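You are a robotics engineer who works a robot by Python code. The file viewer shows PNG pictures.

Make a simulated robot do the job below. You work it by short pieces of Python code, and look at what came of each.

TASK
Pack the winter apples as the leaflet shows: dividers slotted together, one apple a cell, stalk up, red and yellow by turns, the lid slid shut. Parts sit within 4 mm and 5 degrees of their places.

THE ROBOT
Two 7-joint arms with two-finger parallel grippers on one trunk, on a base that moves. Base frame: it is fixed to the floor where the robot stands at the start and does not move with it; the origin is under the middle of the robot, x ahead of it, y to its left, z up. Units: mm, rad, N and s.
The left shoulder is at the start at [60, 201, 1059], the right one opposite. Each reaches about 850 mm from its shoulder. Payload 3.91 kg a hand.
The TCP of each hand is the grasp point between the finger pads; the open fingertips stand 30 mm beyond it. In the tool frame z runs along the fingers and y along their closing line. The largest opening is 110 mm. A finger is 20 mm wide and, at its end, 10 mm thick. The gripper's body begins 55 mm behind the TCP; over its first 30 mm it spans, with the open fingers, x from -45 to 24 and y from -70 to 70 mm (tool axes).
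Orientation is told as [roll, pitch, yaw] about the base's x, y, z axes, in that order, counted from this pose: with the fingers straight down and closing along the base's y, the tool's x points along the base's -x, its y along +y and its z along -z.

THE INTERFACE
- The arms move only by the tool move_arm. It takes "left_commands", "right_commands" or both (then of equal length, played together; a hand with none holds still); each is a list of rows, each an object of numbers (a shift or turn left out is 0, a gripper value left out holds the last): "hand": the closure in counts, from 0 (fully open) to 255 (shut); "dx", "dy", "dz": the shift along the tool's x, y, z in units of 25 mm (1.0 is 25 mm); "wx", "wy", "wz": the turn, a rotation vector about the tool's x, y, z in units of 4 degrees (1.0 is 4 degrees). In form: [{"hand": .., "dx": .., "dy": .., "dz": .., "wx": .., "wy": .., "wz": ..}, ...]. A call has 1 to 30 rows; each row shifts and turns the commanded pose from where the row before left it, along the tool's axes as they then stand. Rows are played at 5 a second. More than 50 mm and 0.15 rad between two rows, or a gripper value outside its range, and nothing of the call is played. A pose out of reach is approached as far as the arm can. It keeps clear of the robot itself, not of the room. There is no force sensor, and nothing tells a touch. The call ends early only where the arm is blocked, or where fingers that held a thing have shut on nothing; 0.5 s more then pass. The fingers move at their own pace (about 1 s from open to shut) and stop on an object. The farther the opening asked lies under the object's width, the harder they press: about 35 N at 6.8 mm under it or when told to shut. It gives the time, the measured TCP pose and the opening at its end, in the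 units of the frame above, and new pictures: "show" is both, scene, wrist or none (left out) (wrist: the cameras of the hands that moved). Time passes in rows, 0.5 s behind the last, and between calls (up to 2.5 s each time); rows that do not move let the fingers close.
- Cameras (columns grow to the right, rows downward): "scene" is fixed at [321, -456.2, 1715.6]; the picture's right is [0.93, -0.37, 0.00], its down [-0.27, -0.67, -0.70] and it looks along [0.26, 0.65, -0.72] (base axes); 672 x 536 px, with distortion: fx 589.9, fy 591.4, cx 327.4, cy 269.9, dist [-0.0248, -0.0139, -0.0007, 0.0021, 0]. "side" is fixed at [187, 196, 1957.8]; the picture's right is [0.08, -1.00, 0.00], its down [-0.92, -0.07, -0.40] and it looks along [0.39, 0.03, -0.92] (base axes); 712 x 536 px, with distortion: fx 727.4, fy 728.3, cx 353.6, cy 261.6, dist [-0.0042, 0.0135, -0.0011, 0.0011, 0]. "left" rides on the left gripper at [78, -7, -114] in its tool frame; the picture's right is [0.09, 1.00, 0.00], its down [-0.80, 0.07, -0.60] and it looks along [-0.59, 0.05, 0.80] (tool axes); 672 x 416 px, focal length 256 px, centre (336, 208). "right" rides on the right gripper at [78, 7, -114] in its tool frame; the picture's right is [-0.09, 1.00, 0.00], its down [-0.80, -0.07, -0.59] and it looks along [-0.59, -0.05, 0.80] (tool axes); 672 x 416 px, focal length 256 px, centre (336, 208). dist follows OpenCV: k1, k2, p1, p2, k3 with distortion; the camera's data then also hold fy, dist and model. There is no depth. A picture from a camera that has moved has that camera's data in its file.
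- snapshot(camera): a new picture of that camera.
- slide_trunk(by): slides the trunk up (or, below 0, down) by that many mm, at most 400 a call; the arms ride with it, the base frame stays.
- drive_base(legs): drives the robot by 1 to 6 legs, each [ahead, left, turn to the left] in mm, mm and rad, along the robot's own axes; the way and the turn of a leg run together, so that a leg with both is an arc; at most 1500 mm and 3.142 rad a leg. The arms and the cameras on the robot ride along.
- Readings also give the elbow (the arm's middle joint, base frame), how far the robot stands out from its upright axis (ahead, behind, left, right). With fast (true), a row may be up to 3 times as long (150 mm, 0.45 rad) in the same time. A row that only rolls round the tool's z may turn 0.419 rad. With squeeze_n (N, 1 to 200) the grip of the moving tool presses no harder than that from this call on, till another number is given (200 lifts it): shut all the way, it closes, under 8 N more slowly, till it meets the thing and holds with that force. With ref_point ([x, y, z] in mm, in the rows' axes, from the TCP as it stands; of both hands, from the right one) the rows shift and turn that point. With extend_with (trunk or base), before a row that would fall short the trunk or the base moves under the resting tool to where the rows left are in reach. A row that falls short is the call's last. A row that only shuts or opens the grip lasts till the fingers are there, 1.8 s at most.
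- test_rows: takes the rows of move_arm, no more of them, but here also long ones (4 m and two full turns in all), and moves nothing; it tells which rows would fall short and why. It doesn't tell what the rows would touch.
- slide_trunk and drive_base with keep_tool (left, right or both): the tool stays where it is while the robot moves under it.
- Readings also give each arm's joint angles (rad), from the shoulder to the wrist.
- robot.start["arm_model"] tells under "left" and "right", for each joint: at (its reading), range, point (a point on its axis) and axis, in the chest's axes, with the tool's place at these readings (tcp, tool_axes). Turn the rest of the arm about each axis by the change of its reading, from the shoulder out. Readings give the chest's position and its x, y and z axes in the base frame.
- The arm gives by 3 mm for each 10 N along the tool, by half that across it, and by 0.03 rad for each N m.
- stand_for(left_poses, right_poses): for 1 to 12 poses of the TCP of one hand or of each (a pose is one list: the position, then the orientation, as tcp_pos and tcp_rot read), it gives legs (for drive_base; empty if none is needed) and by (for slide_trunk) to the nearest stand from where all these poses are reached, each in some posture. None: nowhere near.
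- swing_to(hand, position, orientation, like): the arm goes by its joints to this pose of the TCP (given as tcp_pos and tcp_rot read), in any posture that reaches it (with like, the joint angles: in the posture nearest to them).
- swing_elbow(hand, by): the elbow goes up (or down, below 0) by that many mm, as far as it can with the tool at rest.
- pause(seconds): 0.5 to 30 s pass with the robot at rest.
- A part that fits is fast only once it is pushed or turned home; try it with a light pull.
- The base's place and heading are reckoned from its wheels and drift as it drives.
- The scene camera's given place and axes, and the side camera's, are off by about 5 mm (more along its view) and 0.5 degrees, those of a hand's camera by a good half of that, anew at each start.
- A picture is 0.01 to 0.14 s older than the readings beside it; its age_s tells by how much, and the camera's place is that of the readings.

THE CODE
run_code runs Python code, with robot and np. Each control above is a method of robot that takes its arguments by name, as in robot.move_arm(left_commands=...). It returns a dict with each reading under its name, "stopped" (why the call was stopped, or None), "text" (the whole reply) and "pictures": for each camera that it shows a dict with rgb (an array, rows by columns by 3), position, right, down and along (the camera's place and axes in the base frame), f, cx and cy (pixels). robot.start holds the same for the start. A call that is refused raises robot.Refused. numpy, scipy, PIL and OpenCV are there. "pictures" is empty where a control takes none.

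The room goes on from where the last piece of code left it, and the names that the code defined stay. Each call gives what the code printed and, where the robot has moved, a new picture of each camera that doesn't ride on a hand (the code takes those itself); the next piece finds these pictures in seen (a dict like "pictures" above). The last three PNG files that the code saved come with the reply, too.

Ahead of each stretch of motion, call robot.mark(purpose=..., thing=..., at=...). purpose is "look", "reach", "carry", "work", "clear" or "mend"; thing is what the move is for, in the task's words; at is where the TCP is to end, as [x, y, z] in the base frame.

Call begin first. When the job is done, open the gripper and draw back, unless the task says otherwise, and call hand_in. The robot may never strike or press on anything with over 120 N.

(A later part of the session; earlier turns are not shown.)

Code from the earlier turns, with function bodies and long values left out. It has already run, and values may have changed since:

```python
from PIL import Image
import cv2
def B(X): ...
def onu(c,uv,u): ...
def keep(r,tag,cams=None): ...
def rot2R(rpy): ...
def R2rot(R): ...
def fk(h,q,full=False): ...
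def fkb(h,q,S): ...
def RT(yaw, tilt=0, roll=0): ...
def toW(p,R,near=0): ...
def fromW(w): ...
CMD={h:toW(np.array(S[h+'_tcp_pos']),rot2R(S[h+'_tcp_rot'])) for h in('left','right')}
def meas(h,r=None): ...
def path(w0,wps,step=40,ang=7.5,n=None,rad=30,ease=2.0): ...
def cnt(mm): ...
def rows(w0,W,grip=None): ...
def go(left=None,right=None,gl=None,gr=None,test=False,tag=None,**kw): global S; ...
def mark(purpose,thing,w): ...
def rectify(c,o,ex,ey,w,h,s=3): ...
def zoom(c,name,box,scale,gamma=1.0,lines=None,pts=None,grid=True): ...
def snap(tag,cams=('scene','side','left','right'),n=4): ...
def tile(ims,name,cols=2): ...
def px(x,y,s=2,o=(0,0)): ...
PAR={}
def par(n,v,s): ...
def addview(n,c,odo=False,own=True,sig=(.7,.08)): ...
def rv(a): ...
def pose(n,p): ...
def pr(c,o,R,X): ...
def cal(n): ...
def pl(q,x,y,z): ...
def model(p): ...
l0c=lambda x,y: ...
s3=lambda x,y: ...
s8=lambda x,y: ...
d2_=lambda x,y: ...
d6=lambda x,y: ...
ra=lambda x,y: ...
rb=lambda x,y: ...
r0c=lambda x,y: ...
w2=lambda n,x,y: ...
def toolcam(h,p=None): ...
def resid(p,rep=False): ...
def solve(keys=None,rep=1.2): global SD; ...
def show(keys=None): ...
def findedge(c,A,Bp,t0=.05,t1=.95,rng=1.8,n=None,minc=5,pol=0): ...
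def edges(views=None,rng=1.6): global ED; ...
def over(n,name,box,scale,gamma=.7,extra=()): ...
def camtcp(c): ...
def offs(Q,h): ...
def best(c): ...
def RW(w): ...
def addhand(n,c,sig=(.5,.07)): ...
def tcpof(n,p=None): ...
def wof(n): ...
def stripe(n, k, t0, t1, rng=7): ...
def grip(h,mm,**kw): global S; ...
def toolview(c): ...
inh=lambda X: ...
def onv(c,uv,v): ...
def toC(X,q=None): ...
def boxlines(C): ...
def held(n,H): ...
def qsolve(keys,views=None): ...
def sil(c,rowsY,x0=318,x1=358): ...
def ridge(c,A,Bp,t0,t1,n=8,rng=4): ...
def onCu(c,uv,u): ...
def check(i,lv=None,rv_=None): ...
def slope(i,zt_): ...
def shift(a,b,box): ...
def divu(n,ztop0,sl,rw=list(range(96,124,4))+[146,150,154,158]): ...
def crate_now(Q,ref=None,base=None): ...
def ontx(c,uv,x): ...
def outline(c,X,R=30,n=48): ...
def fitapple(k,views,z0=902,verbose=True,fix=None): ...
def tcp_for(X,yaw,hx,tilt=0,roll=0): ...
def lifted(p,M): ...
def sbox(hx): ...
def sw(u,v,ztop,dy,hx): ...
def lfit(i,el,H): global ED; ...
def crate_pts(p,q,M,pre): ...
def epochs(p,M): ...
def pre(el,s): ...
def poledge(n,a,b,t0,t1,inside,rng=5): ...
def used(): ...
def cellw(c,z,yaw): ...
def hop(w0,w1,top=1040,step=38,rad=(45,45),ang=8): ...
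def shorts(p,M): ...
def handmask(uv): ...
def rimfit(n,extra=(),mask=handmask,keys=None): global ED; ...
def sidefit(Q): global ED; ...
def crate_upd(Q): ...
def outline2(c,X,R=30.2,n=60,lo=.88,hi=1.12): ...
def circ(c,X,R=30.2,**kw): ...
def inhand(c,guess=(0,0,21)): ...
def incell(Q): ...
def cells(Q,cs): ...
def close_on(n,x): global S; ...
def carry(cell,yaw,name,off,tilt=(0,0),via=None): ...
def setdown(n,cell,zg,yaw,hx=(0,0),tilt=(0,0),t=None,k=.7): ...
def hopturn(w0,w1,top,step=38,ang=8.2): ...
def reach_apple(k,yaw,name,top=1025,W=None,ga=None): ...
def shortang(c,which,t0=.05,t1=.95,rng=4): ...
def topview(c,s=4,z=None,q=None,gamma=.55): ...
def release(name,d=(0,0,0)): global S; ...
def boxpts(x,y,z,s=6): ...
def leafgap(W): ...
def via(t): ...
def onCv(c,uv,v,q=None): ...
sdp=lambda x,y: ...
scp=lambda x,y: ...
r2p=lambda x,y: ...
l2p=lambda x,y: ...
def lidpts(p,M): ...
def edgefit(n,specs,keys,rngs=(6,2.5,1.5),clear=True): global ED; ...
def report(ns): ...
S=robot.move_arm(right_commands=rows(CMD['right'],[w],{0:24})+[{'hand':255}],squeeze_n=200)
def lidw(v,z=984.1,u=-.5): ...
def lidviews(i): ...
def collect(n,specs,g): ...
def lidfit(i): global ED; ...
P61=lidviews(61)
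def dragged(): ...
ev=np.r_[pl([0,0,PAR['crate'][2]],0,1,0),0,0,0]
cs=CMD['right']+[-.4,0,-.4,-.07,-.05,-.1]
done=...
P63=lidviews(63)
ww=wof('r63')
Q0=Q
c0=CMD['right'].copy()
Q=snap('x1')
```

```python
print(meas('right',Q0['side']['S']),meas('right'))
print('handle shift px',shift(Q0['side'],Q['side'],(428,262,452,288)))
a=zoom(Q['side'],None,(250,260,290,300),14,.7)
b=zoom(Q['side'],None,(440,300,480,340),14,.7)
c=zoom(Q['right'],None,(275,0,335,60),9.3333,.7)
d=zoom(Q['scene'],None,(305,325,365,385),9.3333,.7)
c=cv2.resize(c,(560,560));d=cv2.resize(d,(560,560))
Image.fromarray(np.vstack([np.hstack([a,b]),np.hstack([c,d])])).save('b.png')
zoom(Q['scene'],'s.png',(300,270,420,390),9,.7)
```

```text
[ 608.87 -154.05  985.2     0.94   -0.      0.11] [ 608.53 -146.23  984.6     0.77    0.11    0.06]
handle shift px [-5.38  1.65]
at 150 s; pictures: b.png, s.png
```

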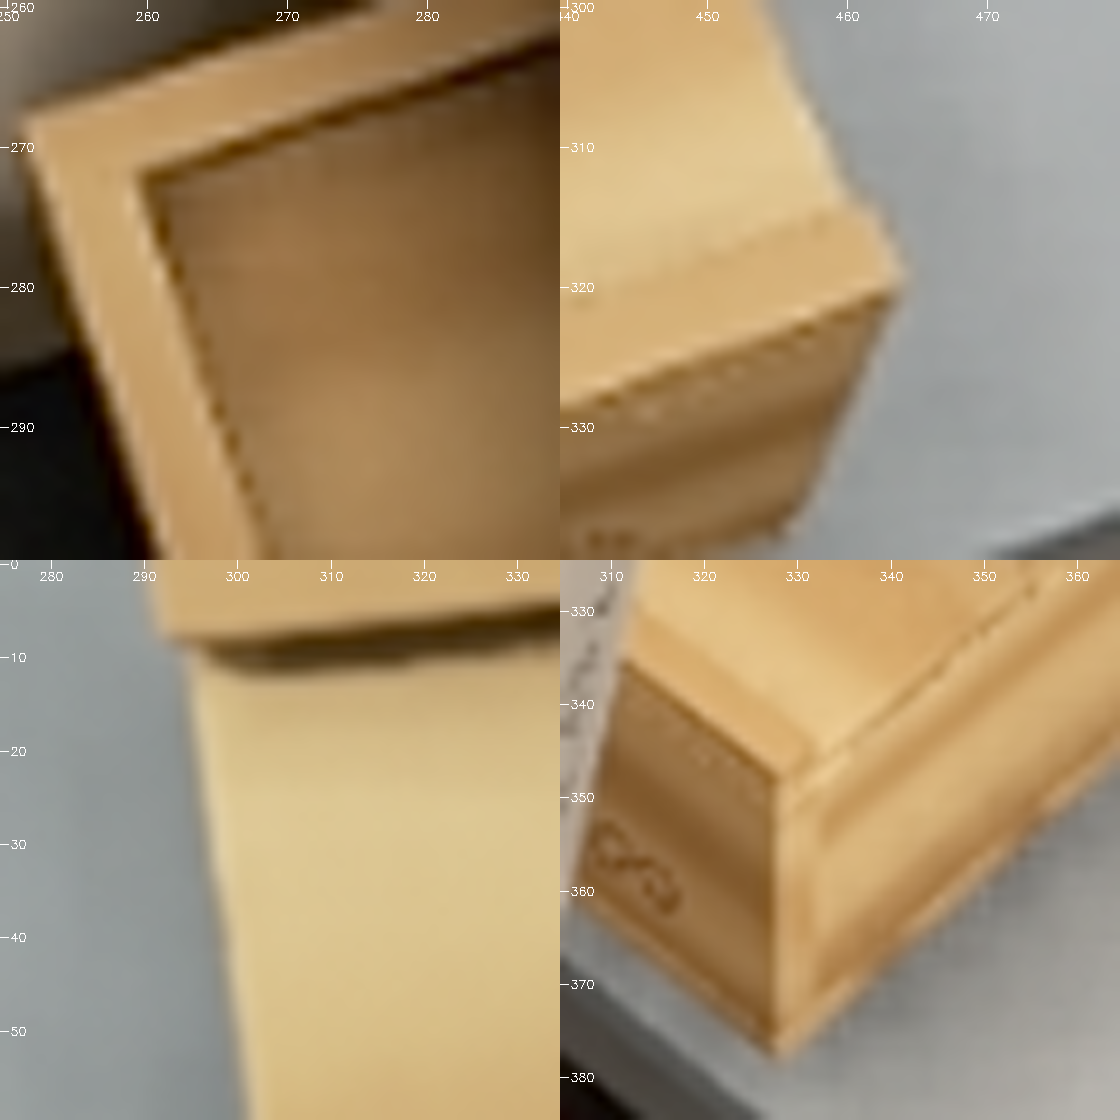

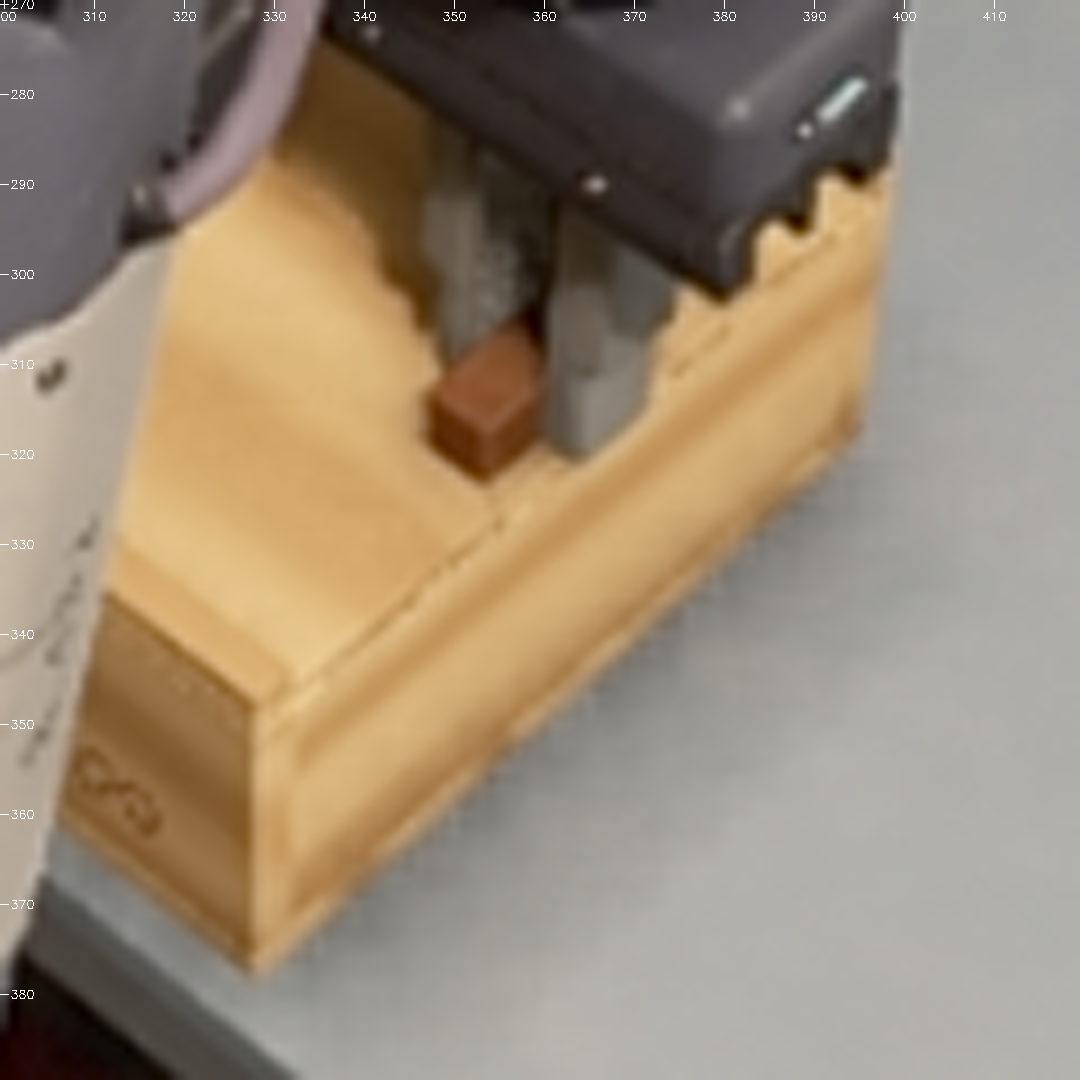

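```python
c0=CMD['right'].copy()
end=np.array([590,-270,1100,0,0,0.])
W=path(c0,[c0+[0,0,60,0,0,0],end])
go(right=W,test=True)
mark('clear','the lid',end)
grip('right',42)
if S['right_opening']>30:
    go(right=W,tag='clear lid')
Q2=snap('x2')
zoom(Q2['side'],'b.png',(235,200,480,405),5,.7)
zoom(Q2['right'],'r.png',(0,0,672,416),2,.7)
zoom(Q2['left'],'l.png',(0,0,672,416),2,.7)
print(shift(Q0['side'],Q2['side'],(285,378,305,398)), shift(Q0['side'],Q2['side'],(330,352,420,380)))
```

```text
7 every row is in reach
right opening 42.2 meas [ 607.75 -145.77  985.9     0.77   -0.      0.06] None
right 7 rows cmd [ 590. -270. 1100.    0.    0.    0.] meas [ 590.05 -272.05 1101.4    -0.21   -0.17   -0.06] open 42.2 q [-0.82, 0.108, -0.674, 1.799, -0.286, 1.323, 0.251] elbow [ 293.9  -348.05 1384.7 ]
stopped: None | chest [212.4, 32.0, 1059.5] | t 152.6
[ 0.34 -1.2 ] None
at 153 s; pictures: scene, side, b.png, r.png, l.png
```

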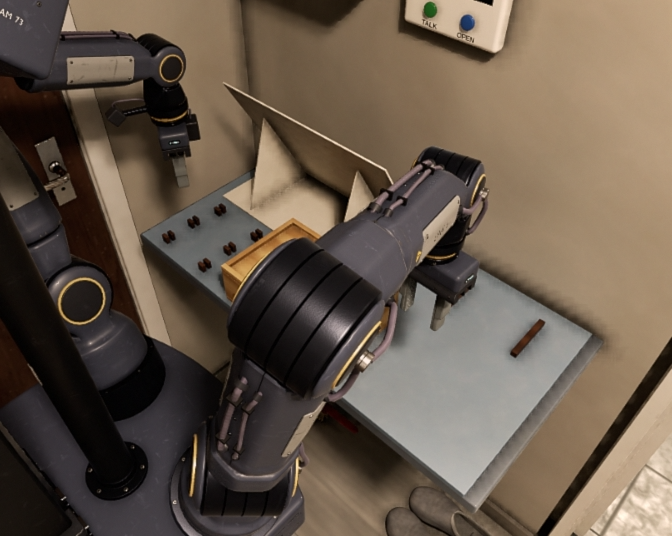

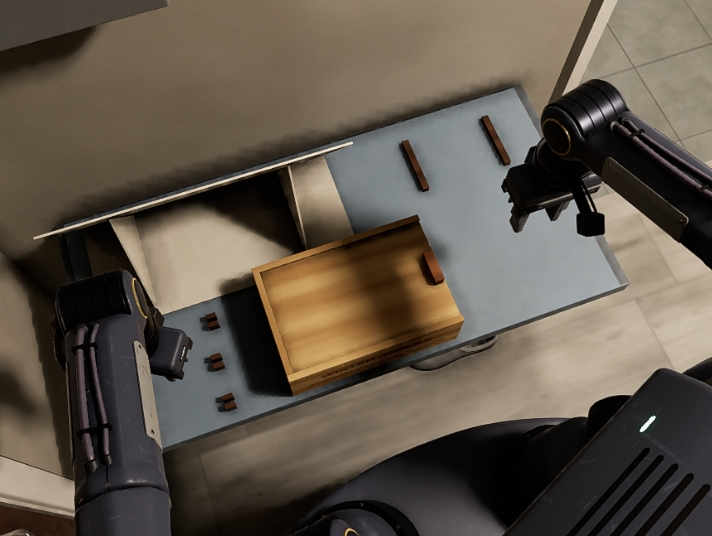

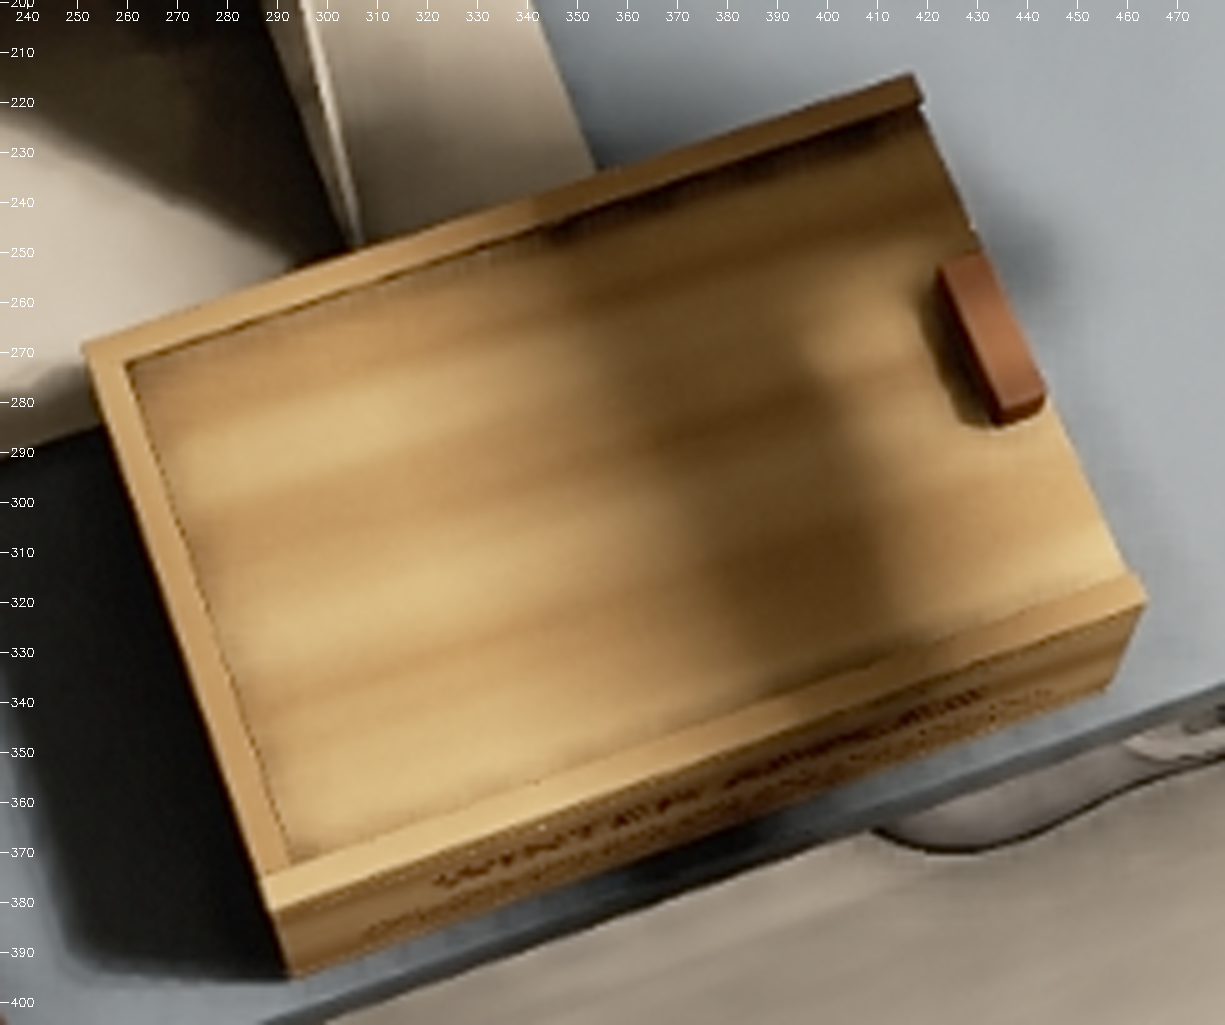

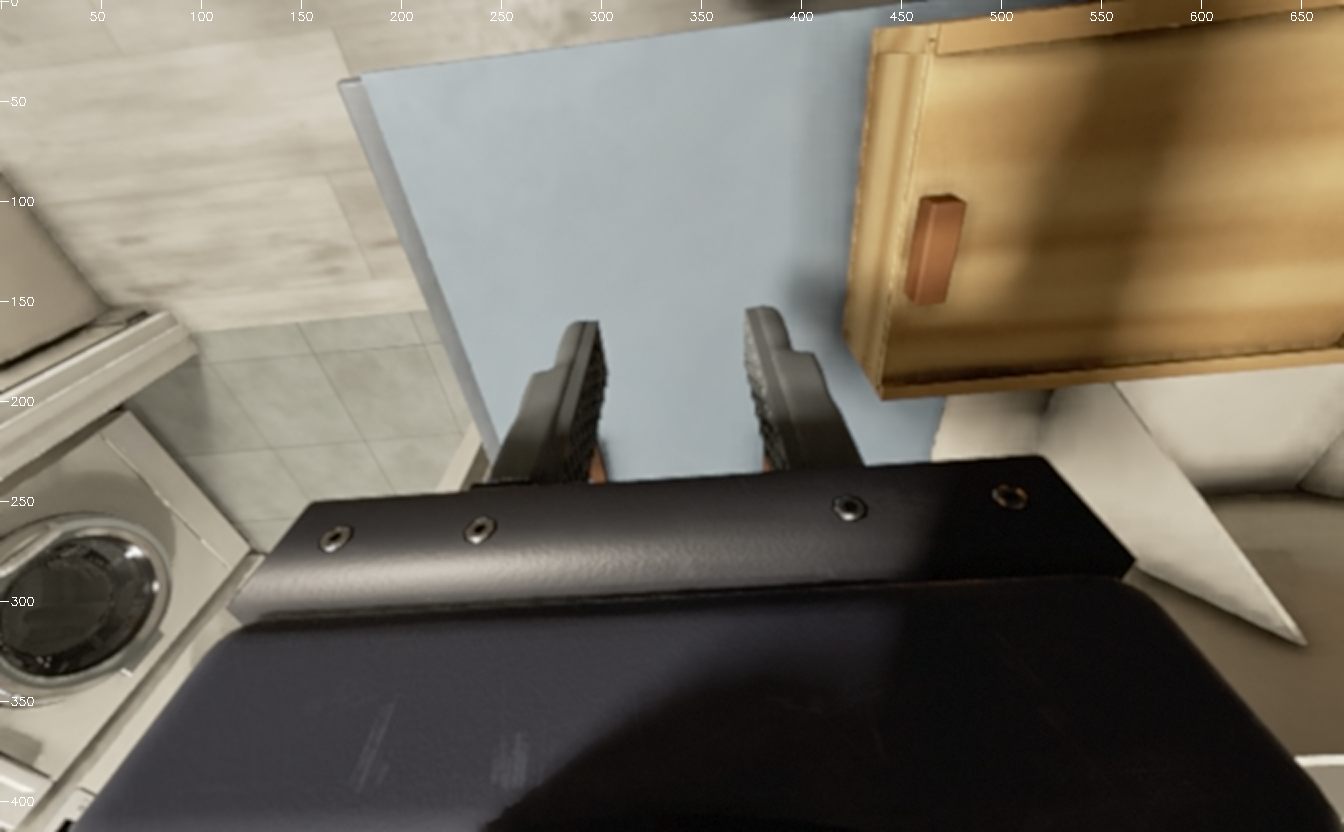

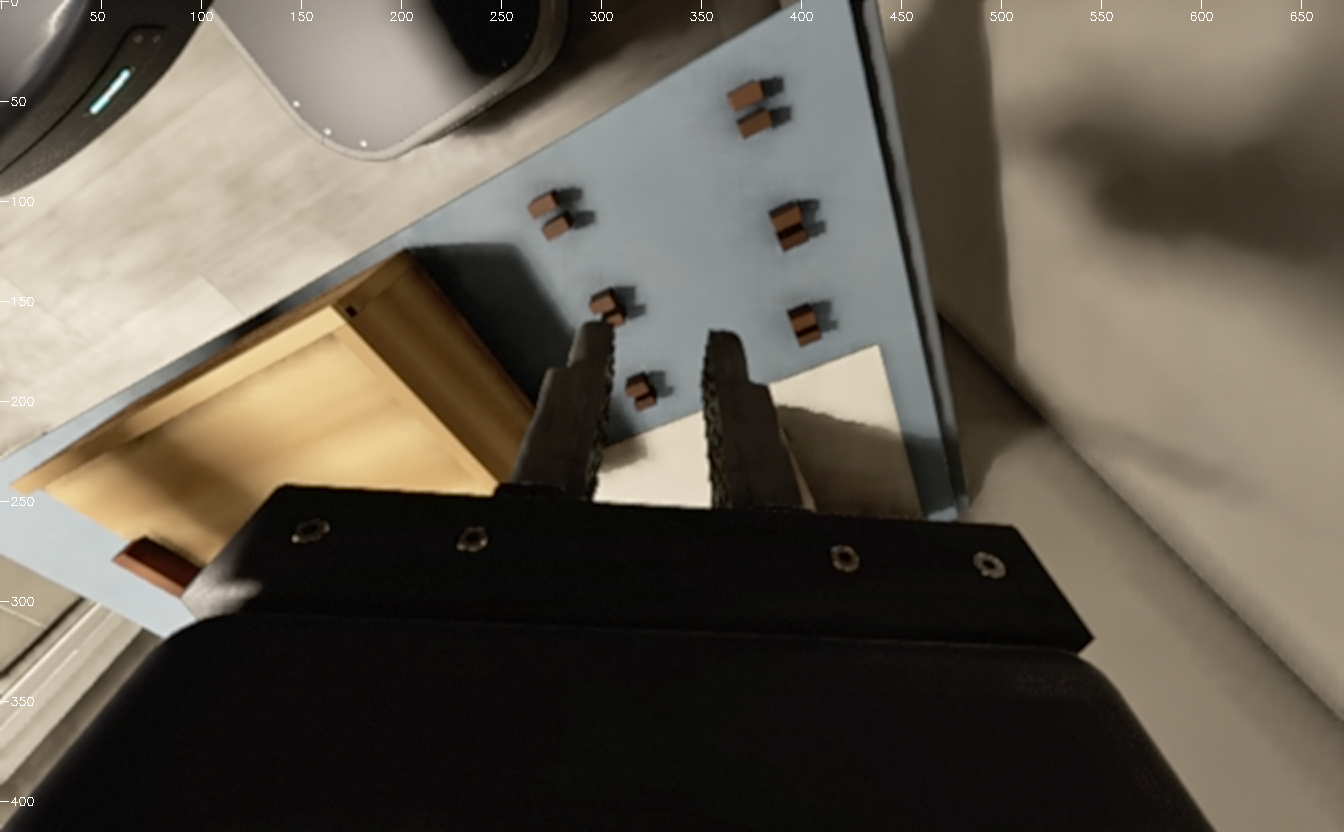

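```python
zoom(Q2['right'],'r.png',(410,0,510,210),5,.9)
for box in [(245,260,270,285),(448,308,472,342),(428,274,450,290)]:
    print(box, shift(Q['side'],Q2['side'],box))
```

```text
(245, 260, 270, 285) None
(448, 308, 472, 342) [-0.09 -0.16]
(428, 274, 450, 290) [-0.14  0.29]
at 153 s; pictures: r.png
```

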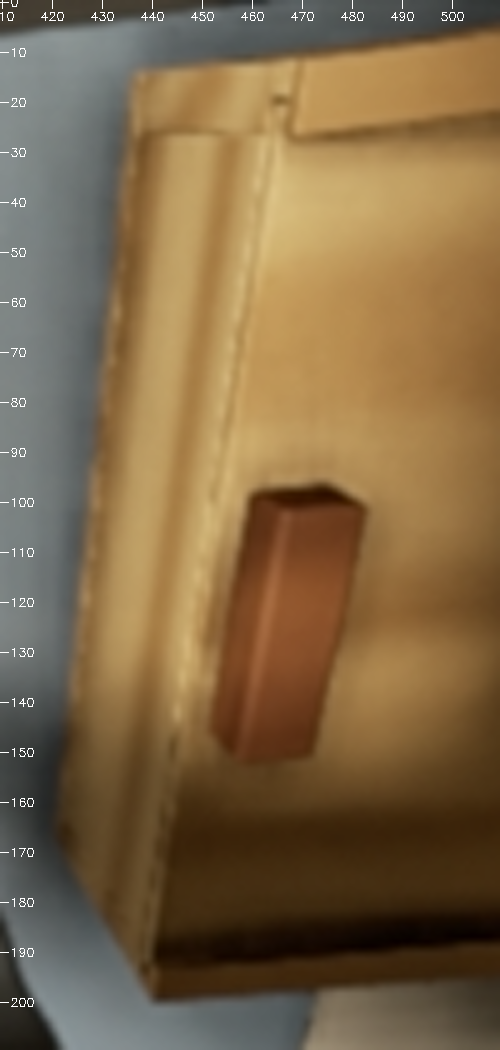

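Request:
hand_in()

```text
Handed in.
```

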